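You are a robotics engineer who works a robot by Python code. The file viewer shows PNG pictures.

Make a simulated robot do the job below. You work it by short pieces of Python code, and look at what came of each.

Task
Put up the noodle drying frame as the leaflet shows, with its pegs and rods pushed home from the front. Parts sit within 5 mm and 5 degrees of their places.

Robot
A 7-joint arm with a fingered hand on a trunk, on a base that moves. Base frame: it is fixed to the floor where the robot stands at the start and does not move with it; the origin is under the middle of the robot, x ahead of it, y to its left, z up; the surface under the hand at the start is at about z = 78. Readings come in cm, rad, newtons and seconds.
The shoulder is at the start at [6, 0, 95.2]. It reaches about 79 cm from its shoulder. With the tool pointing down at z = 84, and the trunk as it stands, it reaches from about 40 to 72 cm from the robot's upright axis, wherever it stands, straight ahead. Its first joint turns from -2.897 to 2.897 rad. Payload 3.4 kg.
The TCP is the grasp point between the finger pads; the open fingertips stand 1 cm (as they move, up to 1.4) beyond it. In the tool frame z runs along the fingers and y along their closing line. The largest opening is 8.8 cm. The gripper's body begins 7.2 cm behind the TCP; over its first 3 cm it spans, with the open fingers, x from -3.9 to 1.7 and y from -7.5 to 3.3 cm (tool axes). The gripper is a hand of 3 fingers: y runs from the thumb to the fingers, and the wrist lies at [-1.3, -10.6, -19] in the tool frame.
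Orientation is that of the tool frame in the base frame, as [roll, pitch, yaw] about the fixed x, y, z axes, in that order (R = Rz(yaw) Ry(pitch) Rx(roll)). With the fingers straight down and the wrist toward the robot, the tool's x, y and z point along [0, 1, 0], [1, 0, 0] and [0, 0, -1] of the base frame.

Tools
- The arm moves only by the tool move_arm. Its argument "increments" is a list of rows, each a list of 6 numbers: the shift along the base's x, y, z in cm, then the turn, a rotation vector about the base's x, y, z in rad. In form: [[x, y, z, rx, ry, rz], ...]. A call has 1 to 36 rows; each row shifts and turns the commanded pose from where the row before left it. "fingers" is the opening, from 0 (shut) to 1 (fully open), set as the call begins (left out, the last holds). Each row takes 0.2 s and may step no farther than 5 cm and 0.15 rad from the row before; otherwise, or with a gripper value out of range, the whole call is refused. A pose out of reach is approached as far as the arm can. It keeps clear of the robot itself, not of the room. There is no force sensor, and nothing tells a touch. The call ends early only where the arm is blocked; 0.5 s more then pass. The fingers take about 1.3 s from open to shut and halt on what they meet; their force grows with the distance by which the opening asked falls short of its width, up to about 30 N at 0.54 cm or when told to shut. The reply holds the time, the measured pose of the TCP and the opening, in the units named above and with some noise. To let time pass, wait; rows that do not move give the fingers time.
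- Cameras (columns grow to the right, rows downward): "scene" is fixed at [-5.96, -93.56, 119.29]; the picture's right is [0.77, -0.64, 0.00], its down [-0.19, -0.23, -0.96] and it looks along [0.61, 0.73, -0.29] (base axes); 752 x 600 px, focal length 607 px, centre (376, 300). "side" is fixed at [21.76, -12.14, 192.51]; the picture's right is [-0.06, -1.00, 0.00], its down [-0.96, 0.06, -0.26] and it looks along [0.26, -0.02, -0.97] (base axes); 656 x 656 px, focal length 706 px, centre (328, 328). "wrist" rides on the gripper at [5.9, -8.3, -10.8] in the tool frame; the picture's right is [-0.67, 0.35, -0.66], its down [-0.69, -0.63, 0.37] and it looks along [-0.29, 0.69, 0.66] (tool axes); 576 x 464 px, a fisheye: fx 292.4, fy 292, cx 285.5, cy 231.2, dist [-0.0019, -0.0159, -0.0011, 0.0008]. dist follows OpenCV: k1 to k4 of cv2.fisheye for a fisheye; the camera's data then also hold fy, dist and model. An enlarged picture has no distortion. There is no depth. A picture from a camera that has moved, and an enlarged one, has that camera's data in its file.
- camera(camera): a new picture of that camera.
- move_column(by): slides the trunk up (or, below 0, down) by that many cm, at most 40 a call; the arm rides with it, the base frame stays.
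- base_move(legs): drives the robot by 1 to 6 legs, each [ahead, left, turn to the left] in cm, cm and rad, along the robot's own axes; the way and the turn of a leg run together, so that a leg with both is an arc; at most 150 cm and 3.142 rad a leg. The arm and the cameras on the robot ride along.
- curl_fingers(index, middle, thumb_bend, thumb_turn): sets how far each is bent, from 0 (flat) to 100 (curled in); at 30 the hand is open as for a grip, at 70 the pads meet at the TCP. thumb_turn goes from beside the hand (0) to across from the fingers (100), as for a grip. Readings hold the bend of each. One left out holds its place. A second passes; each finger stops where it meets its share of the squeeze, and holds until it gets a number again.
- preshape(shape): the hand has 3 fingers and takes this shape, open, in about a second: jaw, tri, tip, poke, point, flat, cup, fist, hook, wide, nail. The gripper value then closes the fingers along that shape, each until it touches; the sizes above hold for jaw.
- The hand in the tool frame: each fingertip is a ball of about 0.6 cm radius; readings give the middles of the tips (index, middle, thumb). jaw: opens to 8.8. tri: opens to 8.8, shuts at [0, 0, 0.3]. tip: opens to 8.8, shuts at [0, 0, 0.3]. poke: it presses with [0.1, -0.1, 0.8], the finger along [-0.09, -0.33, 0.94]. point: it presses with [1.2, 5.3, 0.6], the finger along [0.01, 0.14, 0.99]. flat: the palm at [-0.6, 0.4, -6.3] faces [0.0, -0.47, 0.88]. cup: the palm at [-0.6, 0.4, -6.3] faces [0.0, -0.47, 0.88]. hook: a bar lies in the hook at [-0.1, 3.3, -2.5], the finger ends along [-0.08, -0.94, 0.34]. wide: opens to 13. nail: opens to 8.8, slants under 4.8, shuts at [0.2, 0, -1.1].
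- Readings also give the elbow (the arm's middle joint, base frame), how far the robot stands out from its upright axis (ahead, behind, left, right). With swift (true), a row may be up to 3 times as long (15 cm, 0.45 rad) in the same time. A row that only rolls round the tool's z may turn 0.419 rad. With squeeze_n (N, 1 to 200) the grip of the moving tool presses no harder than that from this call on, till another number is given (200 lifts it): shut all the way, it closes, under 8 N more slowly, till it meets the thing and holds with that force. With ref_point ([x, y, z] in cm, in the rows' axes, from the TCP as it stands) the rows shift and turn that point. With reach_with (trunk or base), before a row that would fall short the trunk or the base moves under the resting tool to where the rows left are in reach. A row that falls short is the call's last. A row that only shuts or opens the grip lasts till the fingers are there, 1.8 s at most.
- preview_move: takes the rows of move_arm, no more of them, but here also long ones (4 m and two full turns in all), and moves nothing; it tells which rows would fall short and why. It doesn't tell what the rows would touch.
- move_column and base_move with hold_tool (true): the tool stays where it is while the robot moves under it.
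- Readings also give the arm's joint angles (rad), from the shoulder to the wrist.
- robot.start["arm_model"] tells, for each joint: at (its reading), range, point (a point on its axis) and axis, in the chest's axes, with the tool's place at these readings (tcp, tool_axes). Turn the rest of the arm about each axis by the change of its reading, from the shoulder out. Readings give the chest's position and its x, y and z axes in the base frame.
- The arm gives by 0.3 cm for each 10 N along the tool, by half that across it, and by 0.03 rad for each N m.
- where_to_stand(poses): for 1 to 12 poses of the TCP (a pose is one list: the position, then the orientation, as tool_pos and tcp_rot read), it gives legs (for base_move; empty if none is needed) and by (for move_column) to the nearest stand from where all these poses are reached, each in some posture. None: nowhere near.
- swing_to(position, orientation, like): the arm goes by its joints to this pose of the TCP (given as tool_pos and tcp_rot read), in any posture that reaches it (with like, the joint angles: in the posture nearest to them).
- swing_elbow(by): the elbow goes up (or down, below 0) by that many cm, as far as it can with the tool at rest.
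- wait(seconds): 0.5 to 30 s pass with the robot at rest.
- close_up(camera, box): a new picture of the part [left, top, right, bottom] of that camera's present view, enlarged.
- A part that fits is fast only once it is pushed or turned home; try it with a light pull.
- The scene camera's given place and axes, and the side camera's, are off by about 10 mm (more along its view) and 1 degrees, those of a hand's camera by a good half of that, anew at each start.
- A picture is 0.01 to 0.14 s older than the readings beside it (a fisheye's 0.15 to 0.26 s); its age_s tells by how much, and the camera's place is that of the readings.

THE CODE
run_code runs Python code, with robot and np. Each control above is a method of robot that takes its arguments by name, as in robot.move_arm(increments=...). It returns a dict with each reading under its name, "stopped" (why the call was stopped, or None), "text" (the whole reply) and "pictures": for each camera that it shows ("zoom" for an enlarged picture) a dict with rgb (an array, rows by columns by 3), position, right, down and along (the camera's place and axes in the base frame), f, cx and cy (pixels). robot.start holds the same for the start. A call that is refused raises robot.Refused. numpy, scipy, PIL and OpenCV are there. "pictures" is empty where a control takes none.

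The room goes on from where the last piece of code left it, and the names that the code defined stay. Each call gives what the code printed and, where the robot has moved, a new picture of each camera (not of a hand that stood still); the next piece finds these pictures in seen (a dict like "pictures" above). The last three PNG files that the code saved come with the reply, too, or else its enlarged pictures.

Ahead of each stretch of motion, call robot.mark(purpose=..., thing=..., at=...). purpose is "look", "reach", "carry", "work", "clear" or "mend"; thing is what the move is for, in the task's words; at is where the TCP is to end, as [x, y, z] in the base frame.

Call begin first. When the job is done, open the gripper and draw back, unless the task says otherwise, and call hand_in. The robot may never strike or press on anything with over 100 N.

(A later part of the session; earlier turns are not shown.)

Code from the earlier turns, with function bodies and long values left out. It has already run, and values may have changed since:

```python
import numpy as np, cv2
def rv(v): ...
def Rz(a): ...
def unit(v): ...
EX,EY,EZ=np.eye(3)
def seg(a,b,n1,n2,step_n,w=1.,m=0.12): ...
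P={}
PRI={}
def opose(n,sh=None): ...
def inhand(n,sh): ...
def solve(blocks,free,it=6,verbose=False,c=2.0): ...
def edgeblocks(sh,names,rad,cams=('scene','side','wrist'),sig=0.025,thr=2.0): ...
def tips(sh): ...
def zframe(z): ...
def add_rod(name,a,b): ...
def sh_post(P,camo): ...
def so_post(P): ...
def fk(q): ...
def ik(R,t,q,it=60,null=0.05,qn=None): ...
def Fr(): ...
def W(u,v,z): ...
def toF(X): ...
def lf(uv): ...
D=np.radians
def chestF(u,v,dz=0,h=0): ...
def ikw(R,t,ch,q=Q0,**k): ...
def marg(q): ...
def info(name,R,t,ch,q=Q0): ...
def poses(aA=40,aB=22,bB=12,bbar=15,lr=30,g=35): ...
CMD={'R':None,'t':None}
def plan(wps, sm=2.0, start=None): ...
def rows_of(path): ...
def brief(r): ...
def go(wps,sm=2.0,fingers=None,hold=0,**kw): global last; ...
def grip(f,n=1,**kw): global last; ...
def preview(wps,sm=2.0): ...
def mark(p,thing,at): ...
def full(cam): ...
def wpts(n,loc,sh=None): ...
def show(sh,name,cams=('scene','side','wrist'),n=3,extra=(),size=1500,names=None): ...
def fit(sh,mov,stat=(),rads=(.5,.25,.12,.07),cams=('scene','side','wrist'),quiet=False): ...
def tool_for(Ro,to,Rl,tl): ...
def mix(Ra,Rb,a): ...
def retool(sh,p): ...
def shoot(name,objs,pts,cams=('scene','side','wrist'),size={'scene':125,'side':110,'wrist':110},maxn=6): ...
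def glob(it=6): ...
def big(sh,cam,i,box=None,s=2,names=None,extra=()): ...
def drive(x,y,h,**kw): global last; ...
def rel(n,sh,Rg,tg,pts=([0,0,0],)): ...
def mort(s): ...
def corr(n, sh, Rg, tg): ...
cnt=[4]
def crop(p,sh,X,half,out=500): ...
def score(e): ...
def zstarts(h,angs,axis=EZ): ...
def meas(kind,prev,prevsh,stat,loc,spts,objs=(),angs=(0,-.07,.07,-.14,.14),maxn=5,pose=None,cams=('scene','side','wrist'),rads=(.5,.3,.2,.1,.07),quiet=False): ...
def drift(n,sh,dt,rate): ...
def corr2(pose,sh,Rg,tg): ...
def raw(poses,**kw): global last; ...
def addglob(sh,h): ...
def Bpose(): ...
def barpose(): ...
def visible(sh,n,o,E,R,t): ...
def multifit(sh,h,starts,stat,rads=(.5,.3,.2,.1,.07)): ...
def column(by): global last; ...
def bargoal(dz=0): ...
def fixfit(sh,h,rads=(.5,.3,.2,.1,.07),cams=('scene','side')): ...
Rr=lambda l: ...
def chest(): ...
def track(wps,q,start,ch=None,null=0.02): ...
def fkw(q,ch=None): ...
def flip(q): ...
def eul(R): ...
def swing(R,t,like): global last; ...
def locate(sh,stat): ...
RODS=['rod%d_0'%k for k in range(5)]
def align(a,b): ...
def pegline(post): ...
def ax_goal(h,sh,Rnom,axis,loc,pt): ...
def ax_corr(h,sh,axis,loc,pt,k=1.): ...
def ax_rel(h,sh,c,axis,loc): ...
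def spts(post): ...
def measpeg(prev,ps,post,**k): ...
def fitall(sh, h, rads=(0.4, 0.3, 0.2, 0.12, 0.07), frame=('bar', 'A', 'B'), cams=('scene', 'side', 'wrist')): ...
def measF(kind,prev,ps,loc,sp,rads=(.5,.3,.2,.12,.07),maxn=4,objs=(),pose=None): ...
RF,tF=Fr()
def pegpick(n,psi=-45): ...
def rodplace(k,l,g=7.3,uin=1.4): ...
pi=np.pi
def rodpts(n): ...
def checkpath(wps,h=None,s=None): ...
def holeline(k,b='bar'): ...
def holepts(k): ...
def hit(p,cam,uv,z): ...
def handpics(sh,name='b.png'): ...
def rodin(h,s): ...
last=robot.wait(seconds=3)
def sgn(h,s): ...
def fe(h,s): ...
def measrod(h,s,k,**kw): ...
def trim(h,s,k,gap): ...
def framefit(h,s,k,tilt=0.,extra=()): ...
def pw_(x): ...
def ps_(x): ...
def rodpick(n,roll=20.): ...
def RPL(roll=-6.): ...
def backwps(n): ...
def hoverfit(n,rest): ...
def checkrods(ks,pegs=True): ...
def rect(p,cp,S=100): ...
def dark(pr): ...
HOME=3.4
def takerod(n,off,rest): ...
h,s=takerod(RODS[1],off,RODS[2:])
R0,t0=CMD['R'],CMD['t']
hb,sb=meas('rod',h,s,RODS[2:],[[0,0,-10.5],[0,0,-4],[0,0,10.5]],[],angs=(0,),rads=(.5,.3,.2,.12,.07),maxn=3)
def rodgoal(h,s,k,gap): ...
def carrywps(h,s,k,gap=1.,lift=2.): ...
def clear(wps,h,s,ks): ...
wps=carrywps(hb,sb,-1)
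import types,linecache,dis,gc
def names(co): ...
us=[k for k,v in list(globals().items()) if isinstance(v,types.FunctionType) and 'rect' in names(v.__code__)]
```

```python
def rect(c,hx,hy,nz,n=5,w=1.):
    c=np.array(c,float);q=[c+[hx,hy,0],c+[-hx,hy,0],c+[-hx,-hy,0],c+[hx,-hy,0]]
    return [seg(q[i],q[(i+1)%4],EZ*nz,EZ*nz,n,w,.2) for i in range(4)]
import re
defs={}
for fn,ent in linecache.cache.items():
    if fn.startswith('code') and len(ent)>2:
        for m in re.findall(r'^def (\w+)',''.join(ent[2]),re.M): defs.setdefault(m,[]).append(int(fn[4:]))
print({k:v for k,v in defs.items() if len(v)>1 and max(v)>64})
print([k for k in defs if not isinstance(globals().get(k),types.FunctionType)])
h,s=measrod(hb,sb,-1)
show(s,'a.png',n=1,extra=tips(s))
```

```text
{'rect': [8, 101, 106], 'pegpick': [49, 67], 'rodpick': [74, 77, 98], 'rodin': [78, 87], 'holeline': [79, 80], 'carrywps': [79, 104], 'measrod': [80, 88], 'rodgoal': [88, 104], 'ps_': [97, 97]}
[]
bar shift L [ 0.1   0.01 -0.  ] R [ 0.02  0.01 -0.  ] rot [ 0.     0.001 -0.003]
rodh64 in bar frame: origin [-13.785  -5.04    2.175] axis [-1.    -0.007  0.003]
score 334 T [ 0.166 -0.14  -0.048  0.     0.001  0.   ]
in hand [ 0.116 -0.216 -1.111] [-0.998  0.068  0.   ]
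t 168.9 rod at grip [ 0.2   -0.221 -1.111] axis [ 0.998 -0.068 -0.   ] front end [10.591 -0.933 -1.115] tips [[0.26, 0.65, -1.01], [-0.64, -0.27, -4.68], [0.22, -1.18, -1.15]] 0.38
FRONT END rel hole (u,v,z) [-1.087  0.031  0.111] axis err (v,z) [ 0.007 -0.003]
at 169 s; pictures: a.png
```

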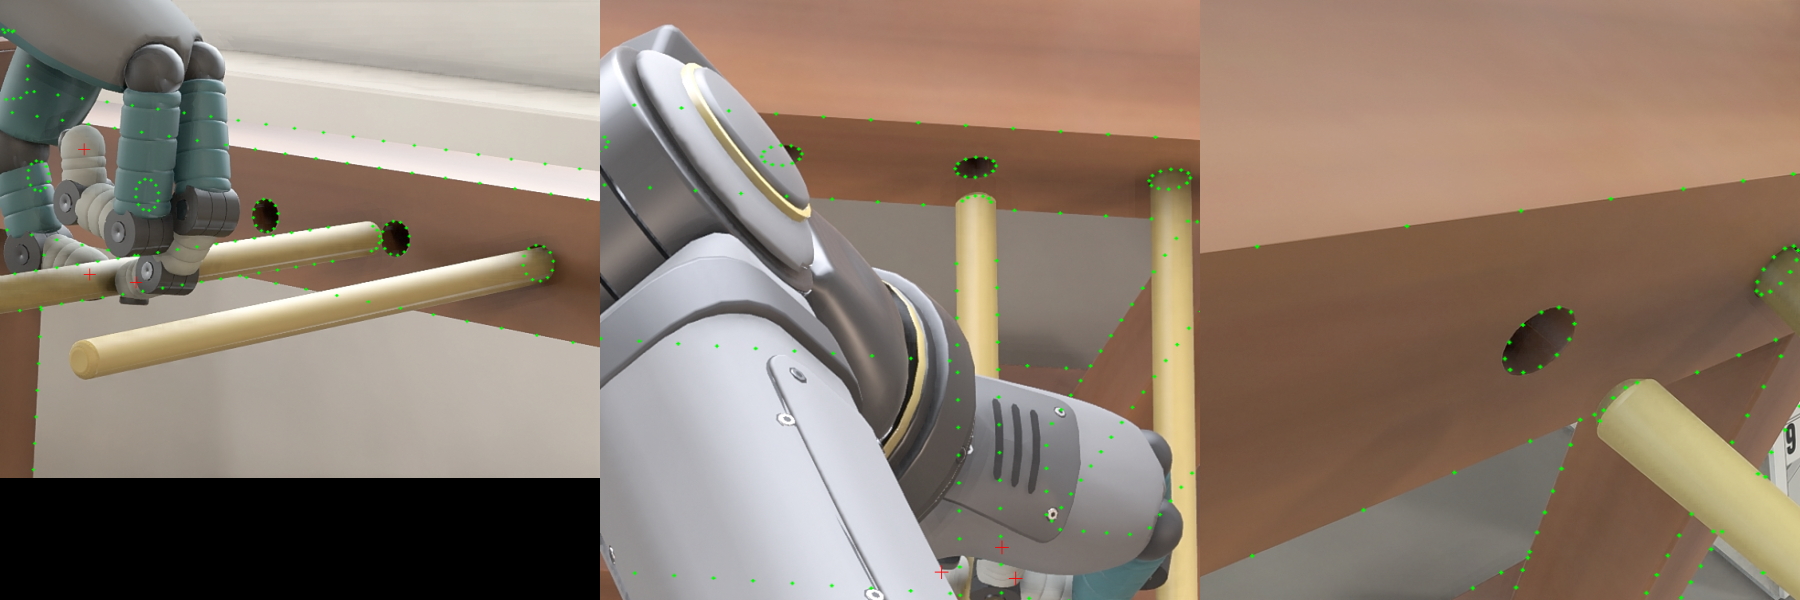

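```python
def approach(h,s,k,gap=.25):
    c,ax=holeline(k,'bar@'+s['name']);d=s['d']
    if np.abs(s['a'][1:]).max()>.01: R,t=ax_corr(h,s,sgn(h,s)*ax,fe(h,s),c-gap*ax)
    else: R,t=CMD['R'],CMD['t']-RF@(d+[gap,0,0])
    go([(R,t,.5,.03)],sm=1.,hold=1)
approach(h,s,-1)
h,s=measrod(h,s,-1)
show(s,'a.png',n=1,extra=tips(s))
```

```text
t 169.8 stopped None | tcpF [-13.18  -5.61 102.94] err [-0.22 -0.08  0.22] [-0.002  0.001 -0.   ] grip 0.38 | q [0.398, 0.473, 0.613, 1.571, 2.15, -1.504, -1.07] chest [11.16, -28.09, 107.25]
bar shift L [0.1  0.01 0.  ] R [ 0.03  0.01 -0.01] rot [ 0.    -0.001 -0.002]
rodh65 in bar frame: origin [-13.061  -5.16    2.053] axis [-1.    -0.006  0.007]
score 318 T [ 0.021 -0.104  0.023 -0.001  0.002 -0.001]
in hand [ 0.133 -0.208 -1.101] [-0.998  0.067 -0.001]
t 169.8 rod at grip [ 0.2   -0.213 -1.101] axis [ 0.998 -0.067  0.001] front end [10.609 -0.916 -1.095] tips [[0.26, 0.65, -1.01], [-0.64, -0.27, -4.68], [0.22, -1.18, -1.15]] 0.38
FRONT END rel hole (u,v,z) [-0.364 -0.098 -0.048] axis err (v,z) [ 0.006 -0.007]
at 170 s; pictures: scene, wrist, side, a.png
```

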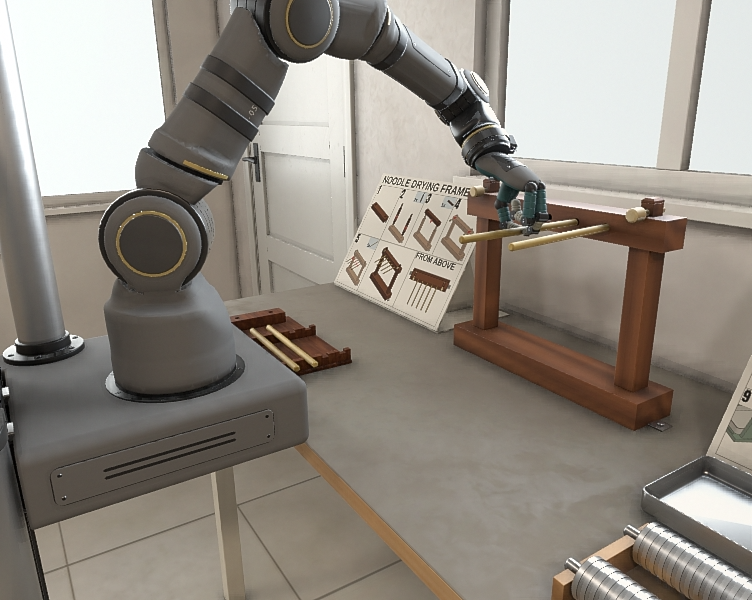

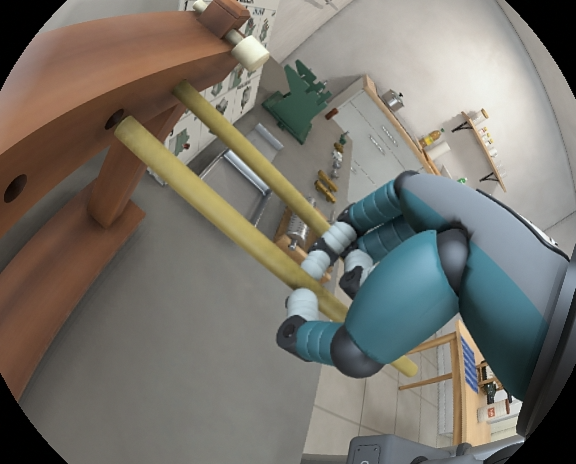

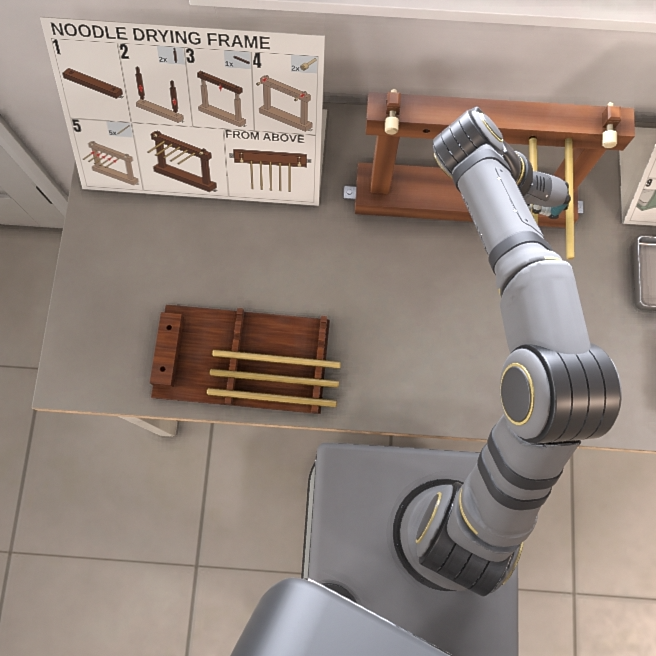

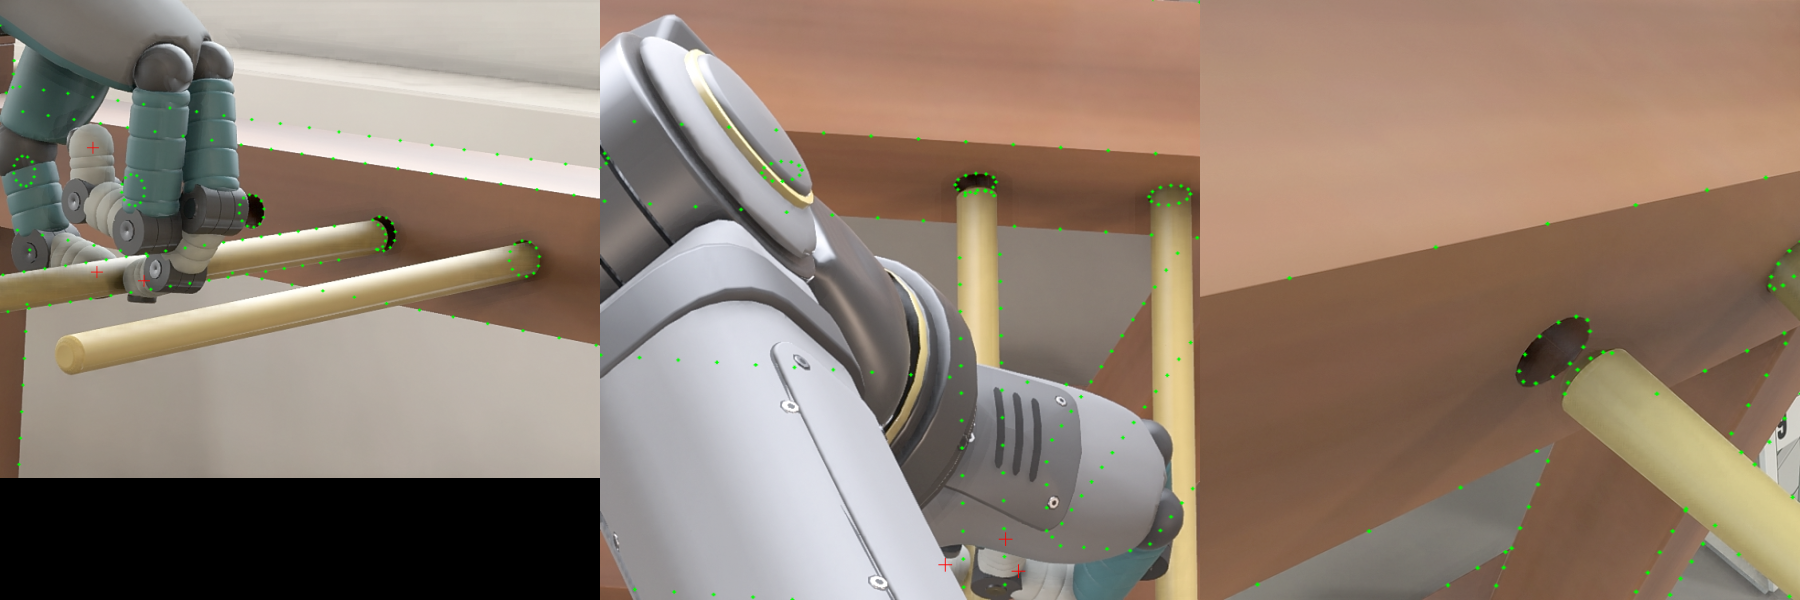

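```python
def enter(h,s,k,depth=.7):
    c,ax=holeline(k);d=s['d'];R0,t0=CMD['R'],CMD['t'];t1=t0-RF@[0,.8*d[1],.8*d[2]];L=depth-d[0]
    raw([(R0,t1+x*ax) for x in(.12*L,.3*L,.52*L,.76*L,L,L)])
enter(h,s,-1)
h,s=measrod(h,s,-1)
show(s,'a.png',n=1,extra=tips(s))
```

```text
t 171.4 stopped None | tcpF [-12.05  -5.59 103.07] err [-0.16 -0.14  0.31] [-0.001 -0.    -0.002] grip 0.38 | q [0.379, 0.513, 0.607, 1.51, 2.135, -1.524, -1.082] chest [11.16, -28.09, 107.25]
bar shift L [ 0.09  0.   -0.  ] R [0.02 0.   0.  ] rot [-0.     0.001 -0.002]
rodh66 in bar frame: origin [-11.86   -5.051   2.077] axis [-1.    -0.006  0.004]
score 316 T [ 0.167  0.082 -0.179 -0.001  0.002 -0.001]
in hand [ 0.157 -0.232 -1.127] [-0.998  0.068 -0.002]
t 171.4 rod at grip [ 0.2   -0.235 -1.127] axis [ 0.998 -0.068  0.002] front end [10.633 -0.946 -1.111] tips [[0.26, 0.65, -1.01], [-0.64, -0.27, -4.68], [0.22, -1.18, -1.15]] 0.38
FRONT END rel hole (u,v,z) [0.837 0.015 0.005] axis err (v,z) [ 0.006 -0.004]
at 171 s; pictures: scene, wrist, side, a.png
```

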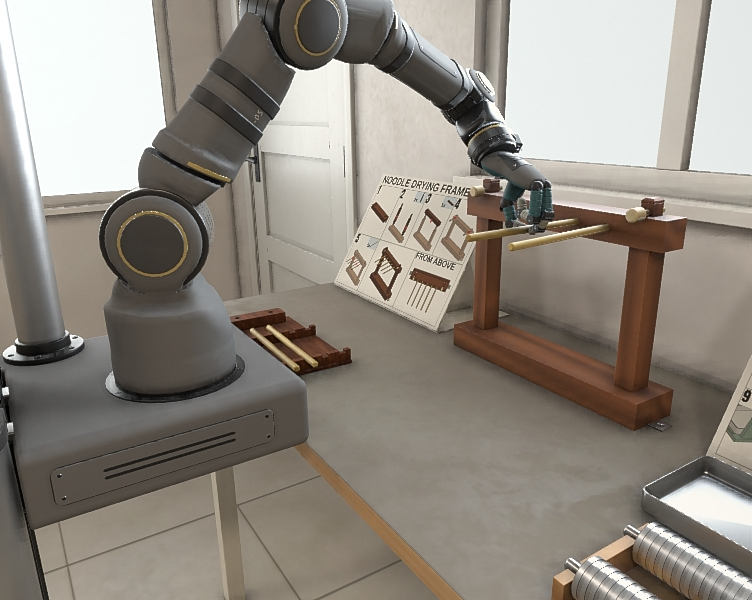

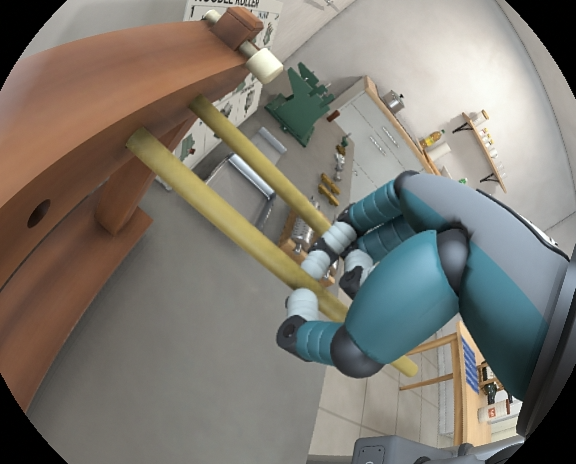

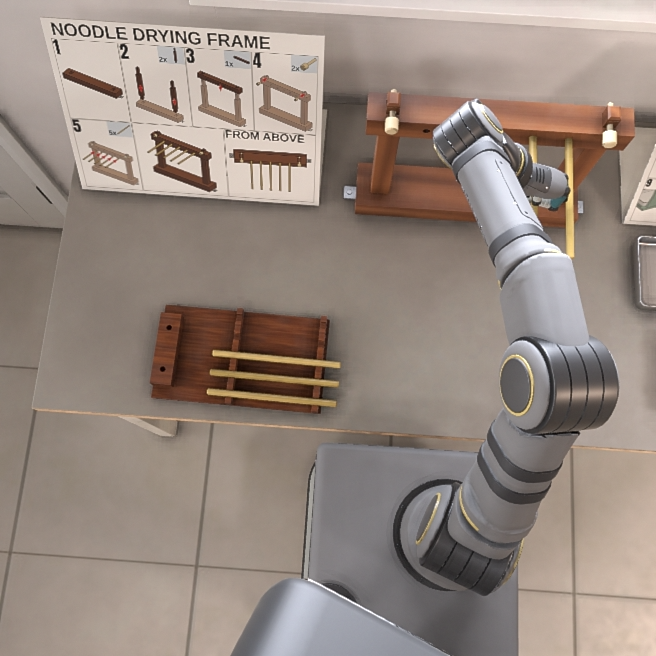

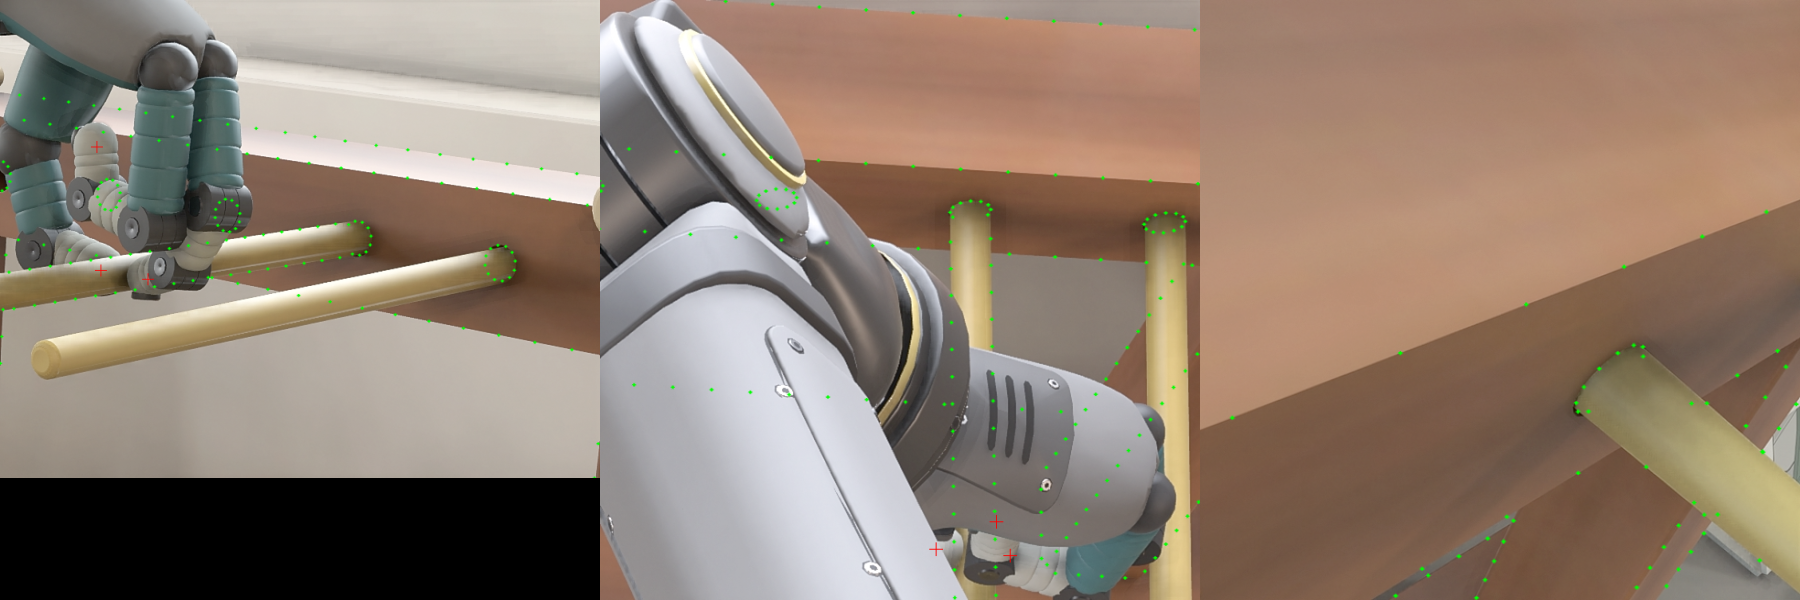

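```python
def pushhome(h,s,k,thing,over=.13):
    c,ax=holeline(k);L=HOME+over-s['d'][0];R0,t0=CMD['R'],CMD['t'];t1=t0+RF@[0,s['a'][1]*8,0]
    mark('work',thing,t1+L*ax)
    go([(R0,t1+(L-.45)*ax,.65,.05),(R0,t1+L*ax,.25,.05)],sm=1.,hold=1)
pushhome(h,s,-1,'second rod')
h,s=framefit(h,s,-1,.005)
show(s,'a.png',n=2,cams=('scene','side'))
```

```text
t 173.1 stopped None | tcpF [ -9.37  -5.4  103.04] err [-0.16 -0.01  0.28] [-0.001  0.003 -0.001] grip 0.38 | q [0.325, 0.621, 0.588, 1.347, 2.096, -1.571, -1.121] chest [11.15, -28.09, 107.25]
bar shift L [0.27 0.01 0.01] R [0.19 0.01 0.01] rot [-0.     0.008 -0.003]
rodh67 in bar frame: origin [-9.324 -5.042  2.003] axis [-1.    -0.004 -0.003]
score 624
A tilt [ 0.008 -0.     1.   ]
B tilt [ 0.008 -0.001  1.   ]
t 173.1 rod at grip [ 0.2   -0.229 -1.12 ] axis [ 0.998 -0.066 -0.001] front end [10.63  -0.914 -1.127] tips [[0.26, 0.65, -1.01], [-0.64, -0.27, -4.68], [0.05, -1.2, -1.16]] 0.38
FRONT END rel hole [ 3.374  0.005 -0.021] axis err [0.004 0.003]
at 173 s; pictures: scene, wrist, side, a.png
```

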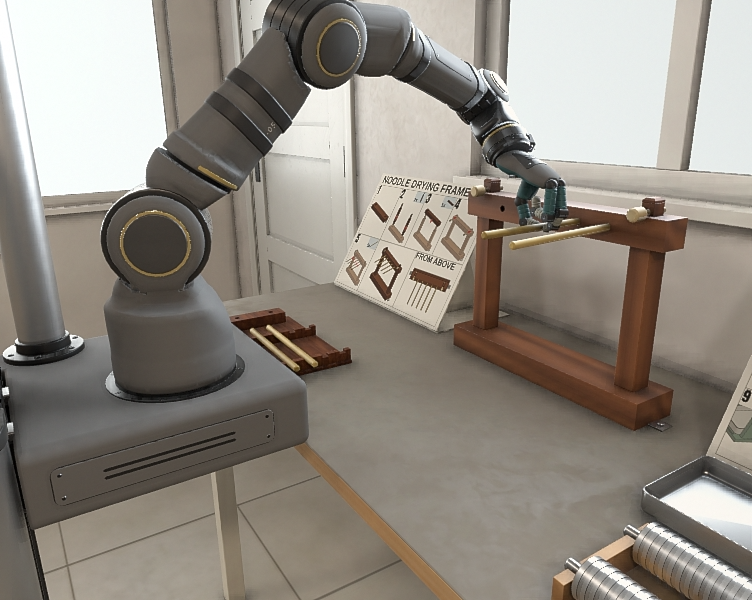

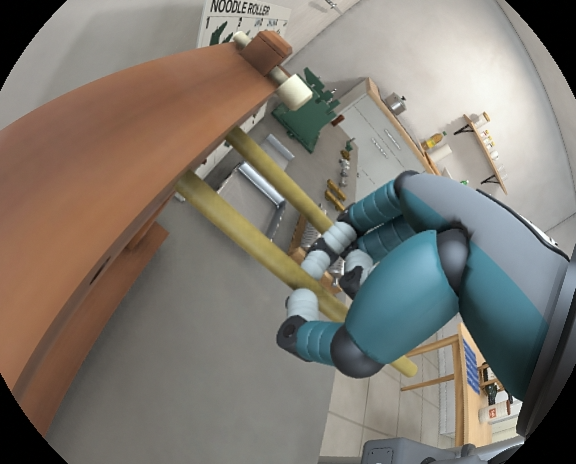

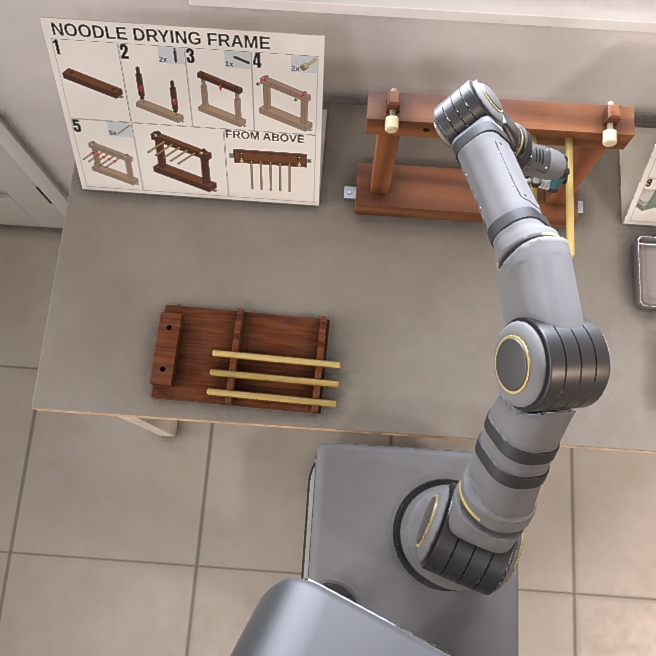

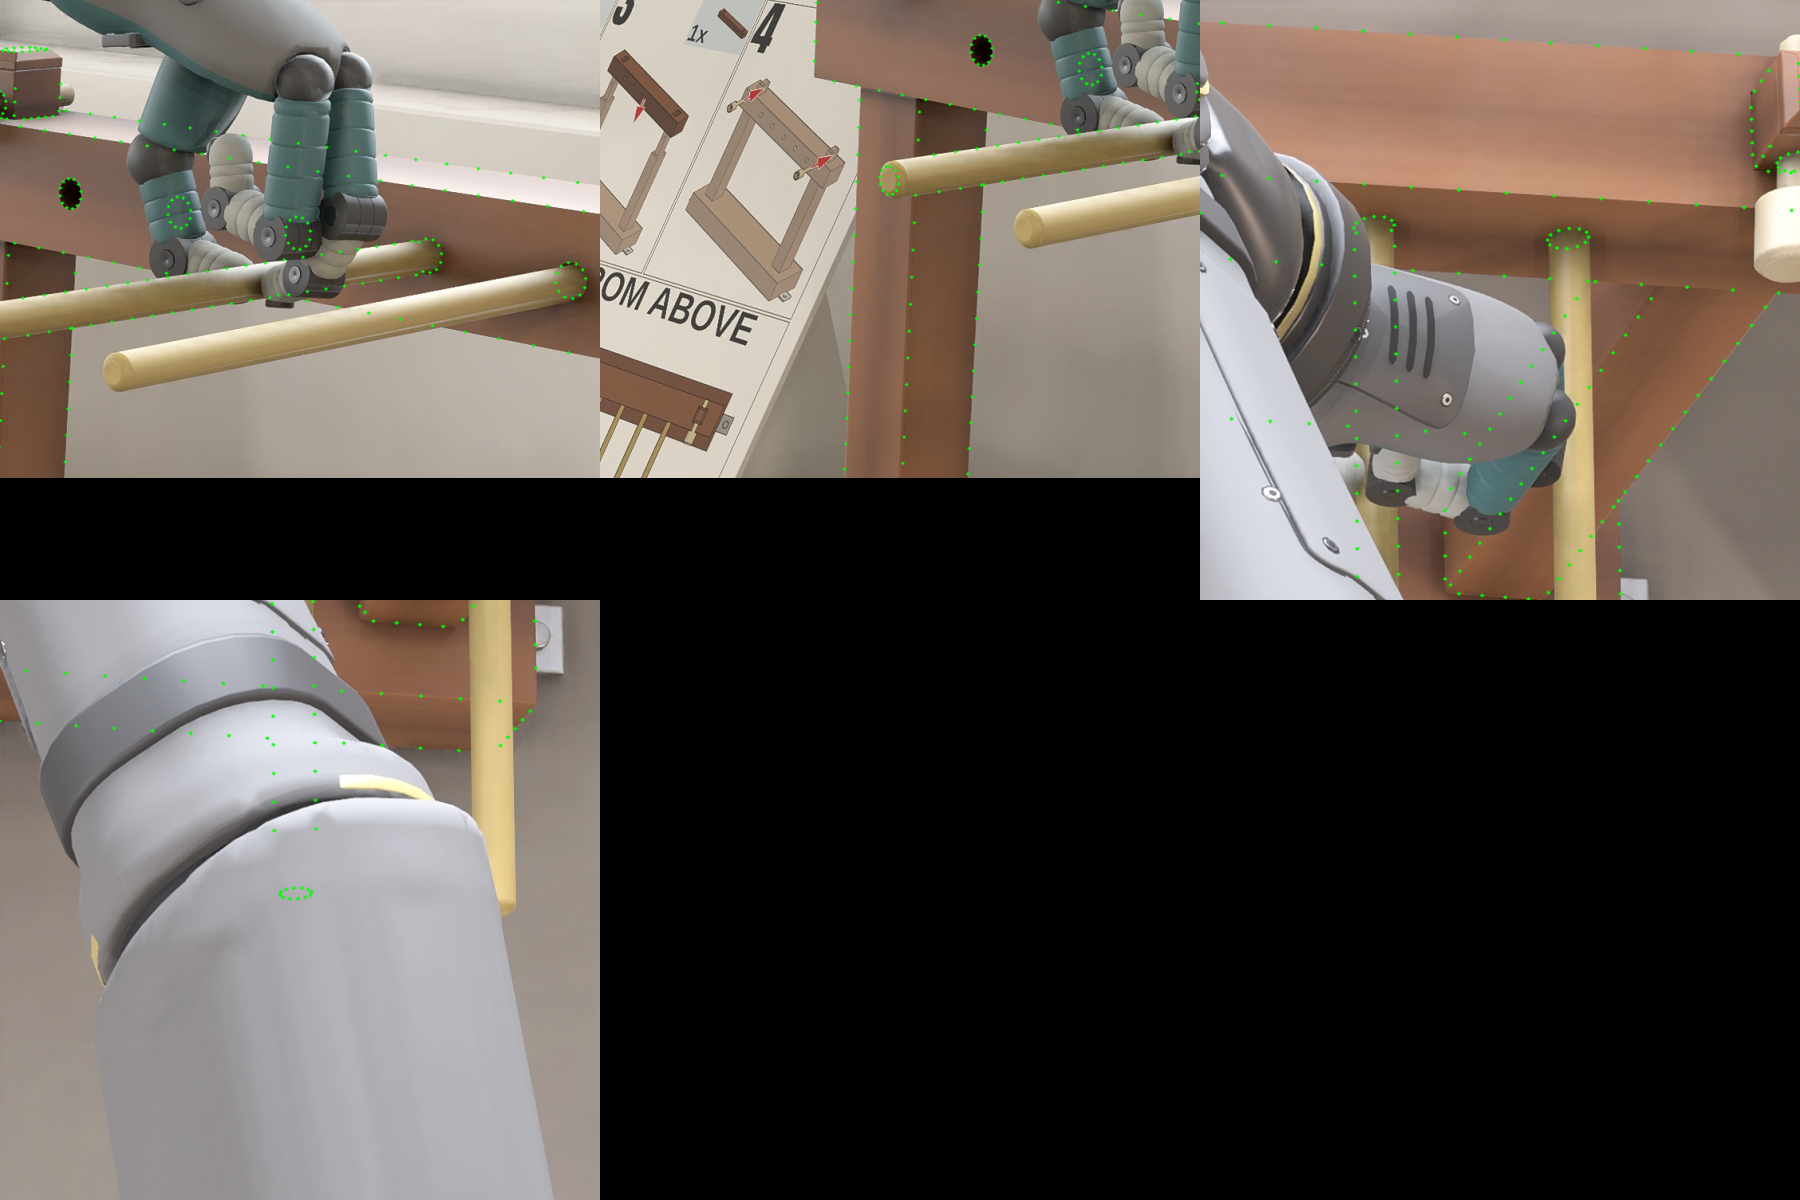

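```python
def refit_tray(rest):
    cnt[0]+=1;sh=shoot('y%d'%cnt[0],rest,sum([wpts(n,[[0,0,z] for z in(-10.5,0,10.5)]) for n in rest],[]),maxn=4,cams=('scene','side'))
    old={n:opose(n) for n in rest}
    for n in rest: PRI[n]=(P[n].copy(),np.array([.3,.3,.004,.03,.03]))
    for rad in(.25,.15,.08,.05):
        e=edgeblocks(sh,rest,rad,cams=('scene','side'));solve(e,rest,c=rad/.04)
    for n in rest:
        R,t=opose(n);print(n,toF(t).round(2),(RF.T@R[:,2]).round(3),'moved',(RF.T@(t-old[n][1])).round(2))
def letgo(thing,back=.15):
    c,ax=holeline(0);R0,t0=CMD['R'],CMD['t']
    mark('clear',thing,t0-back*ax+[0,0,2.6])
    if back>.05: raw([(R0,t0-back*ax)])
    grip(.23,n=1)
def tohover(n,thing):
    w=backwps(n);assert checkpath(w)
    go(w[:1],sm=1.)
    mark('reach',thing,rodpick(n)[1])
    go(backwps(n)[1:],hold=2) if False else go(w[1:],hold=2)
refit_tray(RODS[2:])
def rodpick(n,roll=20.):
    R,t=opose(n);a=unit(-R[:,2]*[1,1,0])
    Rk=align(RF[:,1],a)@RF@Rz(pi/2)@Rr(0);Rk=rv(D(roll)*a)@Rk@Rz(.05)
    return Rk,t-Rk@[.2,-.2,-1.0]
letgo('second rod')
tohover(RODS[2],'third rod')
sv,off=hoverfit(RODS[2],RODS[2:])
show(sv,'a.png',n=1,extra=tips(sv))
sc=checkrods([-2,-1])
```

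```text
rod2_0 [-31.49  30.27  80.47] [-0.027 -1.    -0.003] moved [ 0. -0.  0.]
rod3_0 [-34.7   30.36  80.47] [-0.027 -1.    -0.003] moved [-0. -0. -0.]
rod4_0 [-37.9   30.44  80.47] [-0.027 -1.    -0.007] moved [-0. -0.  0.]
t 173.6 stopped None | tcpF [ -9.35  -5.47 103.19] err [ 0.   -0.11  0.43] [-0.004  0.001  0.001] grip 0.38 | q [0.328, 0.614, 0.588, 1.356, 2.098, -1.569, -1.119] chest [11.15, -28.09, 107.25]
t 175.1 stopped None | tcpF [ -9.35  -5.47 103.17] err [ 0.   -0.11  0.41] [-0.004  0.001  0.001] grip 2.03 | q [0.328, 0.614, 0.588, 1.356, 2.098, -1.569, -1.121] chest [11.16, -28.09, 107.25]
tips [[0.19, 1.56, -0.99], [-0.73, -0.27, -4.07], [0.13, -1.66, -1.07]] bend [71.0, 93.0, 50.0, 100.0]
ik err 0.0 dq 0.11 marg 0.42 19 [-0.01  0.76  0.93  2.1   1.81 -0.84 -1.23]
d [49. 49. 49. 49. 47. 45. 43. 42. 40. 40. 39. 38. 37. 36. 35. 35. 35. 35. 34.]
t 176.2 stopped None | tcpF [ -9.49  -5.53 105.71] err [-0.15 -0.15  0.35] [-0.004  0.001  0.001] grip 2.02 | q [0.325, 0.593, 0.595, 1.3, 2.107, -1.616, -1.175] chest [11.16, -28.09, 107.25]
t 180.2 stopped None | tcpF [-30.92  29.96  82.23] err [-0.22 -0.04  0.14] [-0.     0.003 -0.004] grip 2.02 | q [-0.052, 0.717, 0.88, 2.108, 1.864, -0.798, -1.251] chest [11.14, -28.04, 107.21]
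('v69', 'scene', 'rod2_0') 60 med|r| mm 0.06 in 0.97
('v69', 'scene', 'rod3_0') 63 med|r| mm 0.07 in 0.95
('v69', 'side', 'rod2_0') 34 med|r| mm 0.13 in 0.94
('v69', 'side', 'rod3_0') 60 med|r| mm 0.08 in 1.00
('v69', 'side', 'rod4_0') 60 med|r| mm 0.08 in 1.00
('v69', 'wrist', 'rod2_0') 38 med|r| mm 0.04 in 1.00
('v69', 'wrist', 'rod3_0') 26 med|r| mm 0.04 in 1.00
('v69', 'wrist', 'rod4_0') 18 med|r| mm 0.04 in 1.00
T [ 0.023 -0.12  -0.039  0.002  0.     0.001] cmd-tool [ 0.288 -0.026 -0.107] [-0.001 -0.003  0.003]
bar shift L [ 0.1   0.02 -0.  ] R [0.01 0.02 0.  ] rot [-0.     0.001 -0.003]
in-2@c70 depth 3.38 centre [ -9.32 -10.08   1.79] axis [1.    0.004 0.024] deg 1.4
in-1@c70 depth 3.36 centre [-9.33 -5.06  1.79] axis [1.    0.008 0.024] deg 1.5
pegA@c70 head face [ -2.24 -14.88   4.4 ] axis [ 0.999 -0.039  0.025] deg 2.7
pegB@c70 head face [-2.21 15.05  4.4 ] axis [ 1.    -0.005  0.028] deg 1.6
at 180 s; pictures: scene, wrist, side, a.png
```

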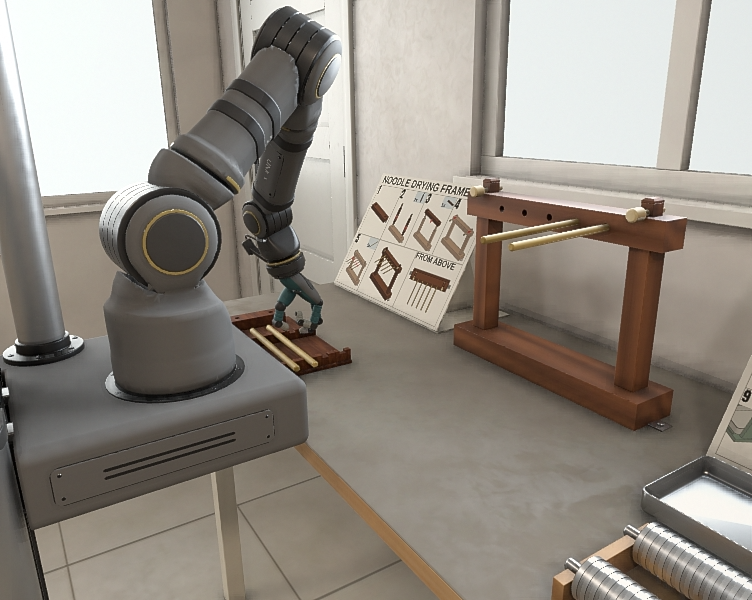

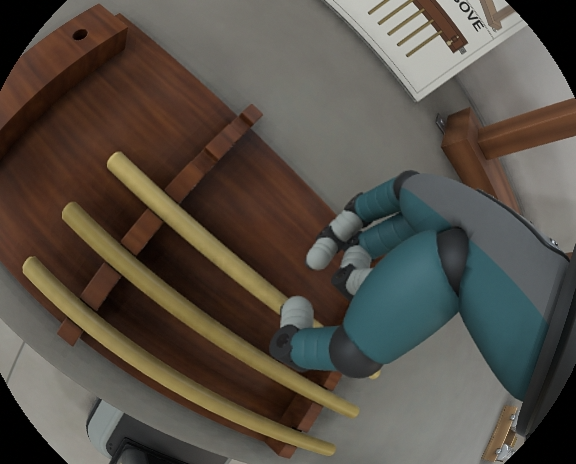

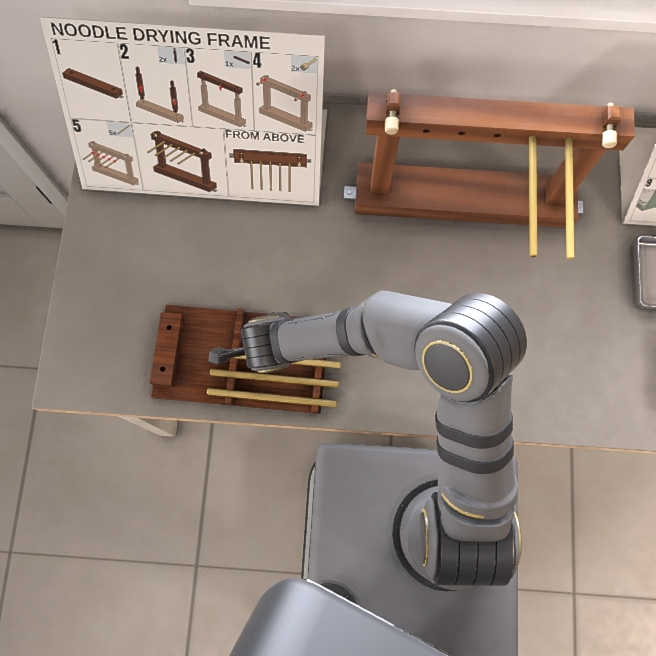

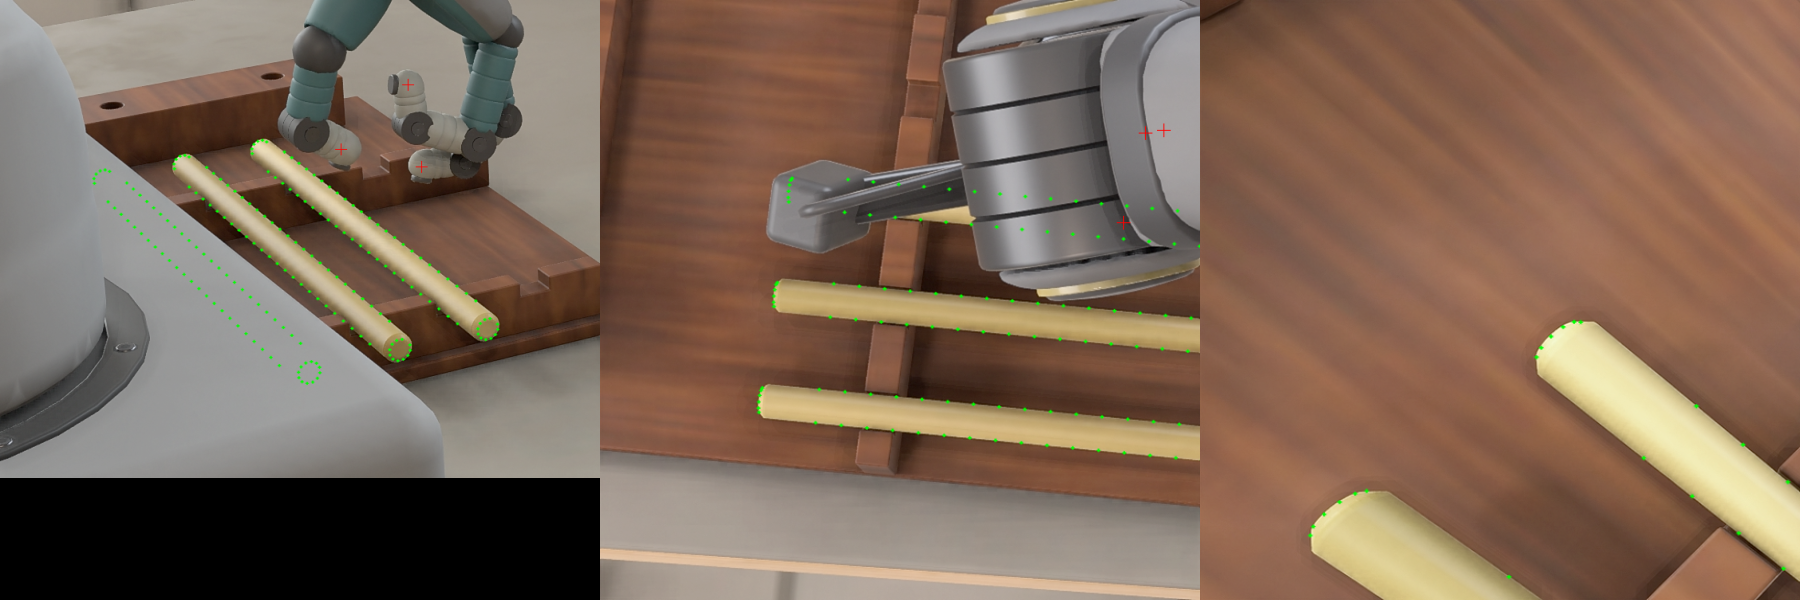

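```python
h,s=takerod(RODS[2],.7*off+.3*np.array([.14,.02,-.13]),RODS[3:])
handpics(s,'a.png')
```

```text
t 181.3 stopped None | tcpF [-31.49  30.02  79.48] err [-0.07 -0.05  0.13] [-0.     0.003 -0.004] grip 2.02 | q [-0.113, 0.778, 0.812, 2.108, 1.768, -0.77, -1.155] chest [11.15, -28.03, 107.21]
t 183.2 stopped None | tcpF [-31.52  30.    79.49] err [-0.11 -0.07  0.14] [-0.     0.003 -0.004] grip 0.4 | q [-0.115, 0.778, 0.812, 2.11, 1.766, -0.768, -1.154] chest [11.14, -28.04, 107.21]
tips [[0.31, 0.5, -1.0], [-0.66, -0.31, -4.58], [0.15, -1.2, -1.14]] bend [75.0, 98.0, 50.0, 100.0]
('71', 'scene', 'rodh71') 52 med|r| mm 0.09 in 0.96
('71', 'side', 'rodh71') 34 med|r| mm 0.10 in 0.94
('71', 'wrist', 'rodh71') 37 med|r| mm 0.02 in 1.00
('71', 'wrist', 'rod3_0') 22 med|r| mm 0.05 in 0.91
score 110 T [-0.023  0.14  -0.09   0.001 -0.     0.002]
t 183.2 rod at grip [ 0.2   -0.291 -0.9  ] axis [ 0.998 -0.059 -0.002] front end [10.62  -0.905 -0.918] tips [[0.31, 0.5, -1.0], [-0.66, -0.31, -4.58], [0.15, -1.2, -1.14]] 0.4
moved [array([-0.1 ,  0.01,  0.03]), array([-0.04,  0.01,  0.01]), array([ 0.01,  0.  , -0.01])]
at 183 s; pictures: scene, wrist, side, a.png
```

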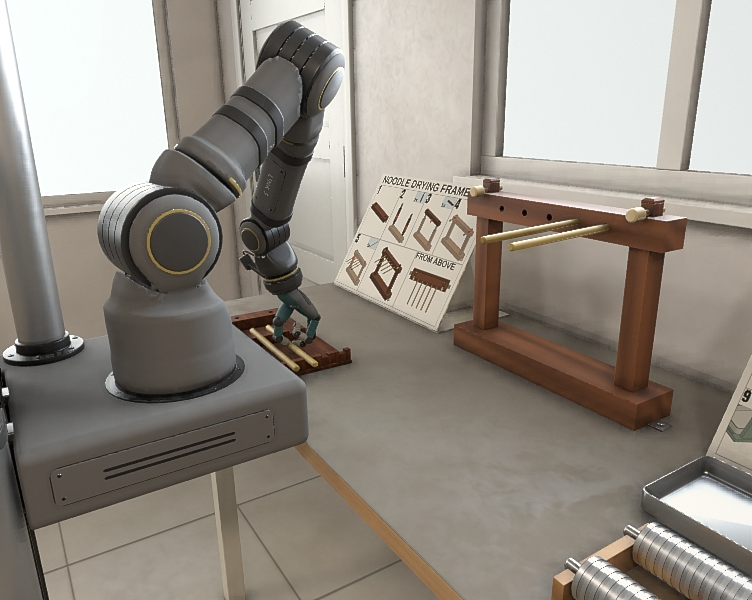

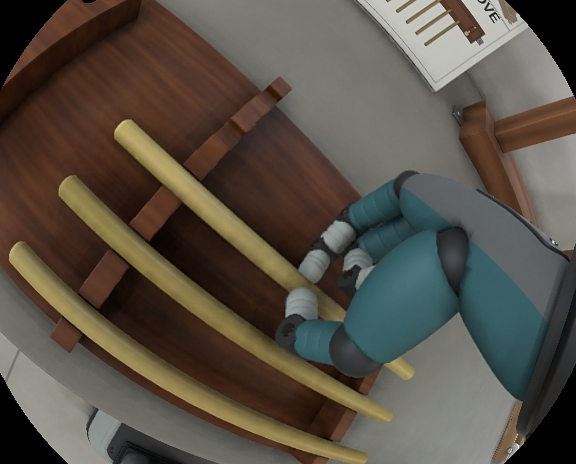

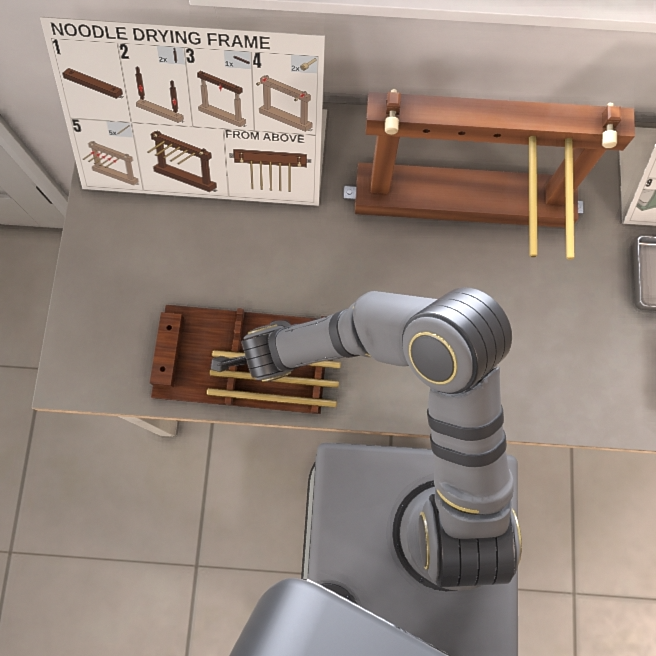

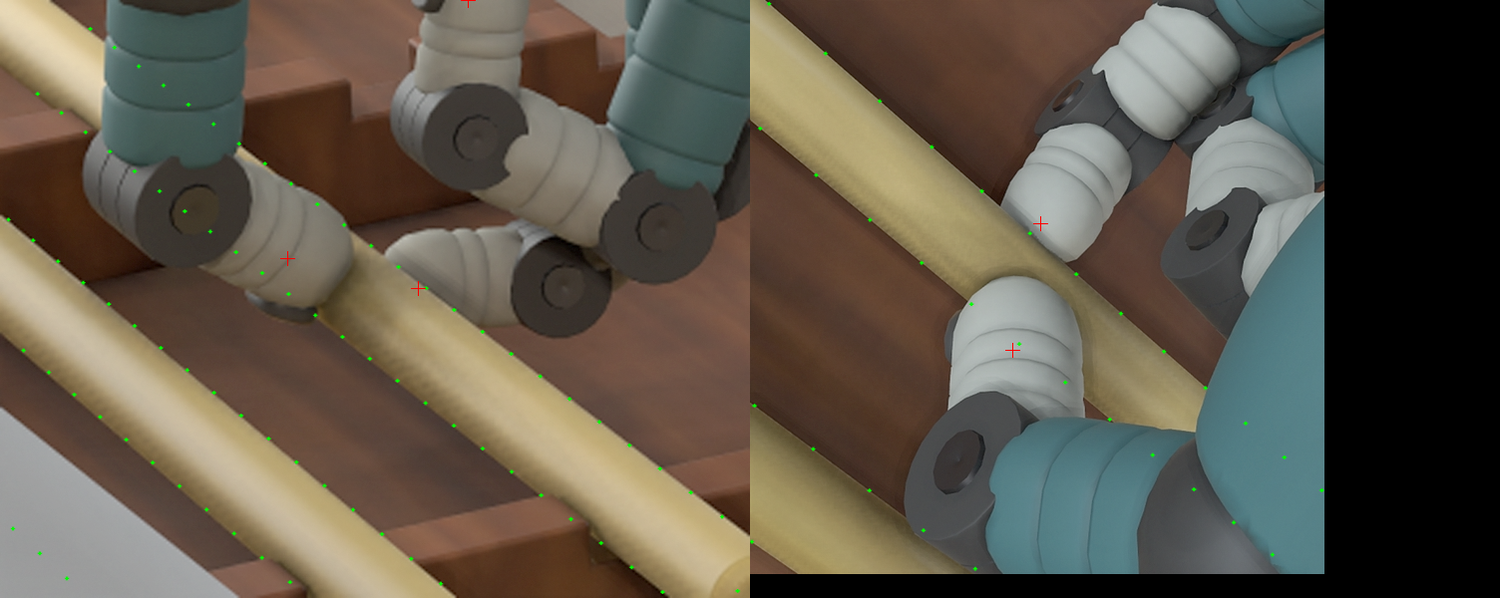

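```python
def liftcheck(h,s,rest):
    R0,t0=CMD['R'],CMD['t'];p0,a0=rodin(h,s)
    raw([(R0,t0+[0,0,.8]),(R0,t0+[0,0,1.6]),(R0,t0+[0,0,2.2]),(R0,t0+[0,0,2.2])])
    hb,sb=meas('rod',h,s,rest,[[0,0,-10.5],[0,0,-4],[0,0,10.5]],[],angs=(0,),rads=(.5,.3,.2,.12,.07),maxn=3,quiet=True);p,a=rodin(hb,sb)
    return hb,sb,(abs(p[2]-p0[2])<.08 and -1.25<p[2]<-.85 and abs(a[2]-a0[2])<.03 and last['grip_width']>.3)
mark('carry','third rod',W(-9.3,0,103))
hb,sb,ok=liftcheck(h,s,RODS[3:]);handpics(sb,'b.png');print(ok)
if ok:
    wps=carrywps(hb,sb,0);assert checkpath(wps) and clear(wps,hb,sb,[-2,-1])
    go(wps,hold=2);assert last['grip_width']>.2
    h,s=measrod(hb,sb,0)
    show(s,'a.png',n=1,extra=tips(s))
```

```text
t 183.2 rod at grip [ 0.2   -0.291 -0.9  ] axis [ 0.998 -0.059 -0.002] front end [10.62  -0.905 -0.918] tips [[0.31, 0.5, -1.0], [-0.66, -0.31, -4.58], [0.15, -1.2, -1.14]] 0.4
t 184.6 stopped None | tcpF [-31.6   30.15  81.77] err [-0.17  0.09  0.22] [-0.001  0.001 -0.004] grip 0.36 | q [-0.07, 0.719, 0.869, 2.121, 1.847, -0.791, -1.222] chest [11.14, -28.04, 107.21]
score 97 T [-0.095 -0.012 -0.032 -0.001 -0.001  0.001]
in-hand change [-0.001  0.026  0.068] [-0.084 -0.035 -0.014]
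t 184.6 rod at grip [ 0.2   -0.265 -0.83 ] axis [ 0.997 -0.071  0.039] front end [10.603 -1.011 -0.425] tips [[0.31, 0.5, -1.0], [-0.66, -0.25, -4.71], [0.19, -1.17, -1.11]] 0.36
False
at 185 s; pictures: scene, wrist, side, b.png
```

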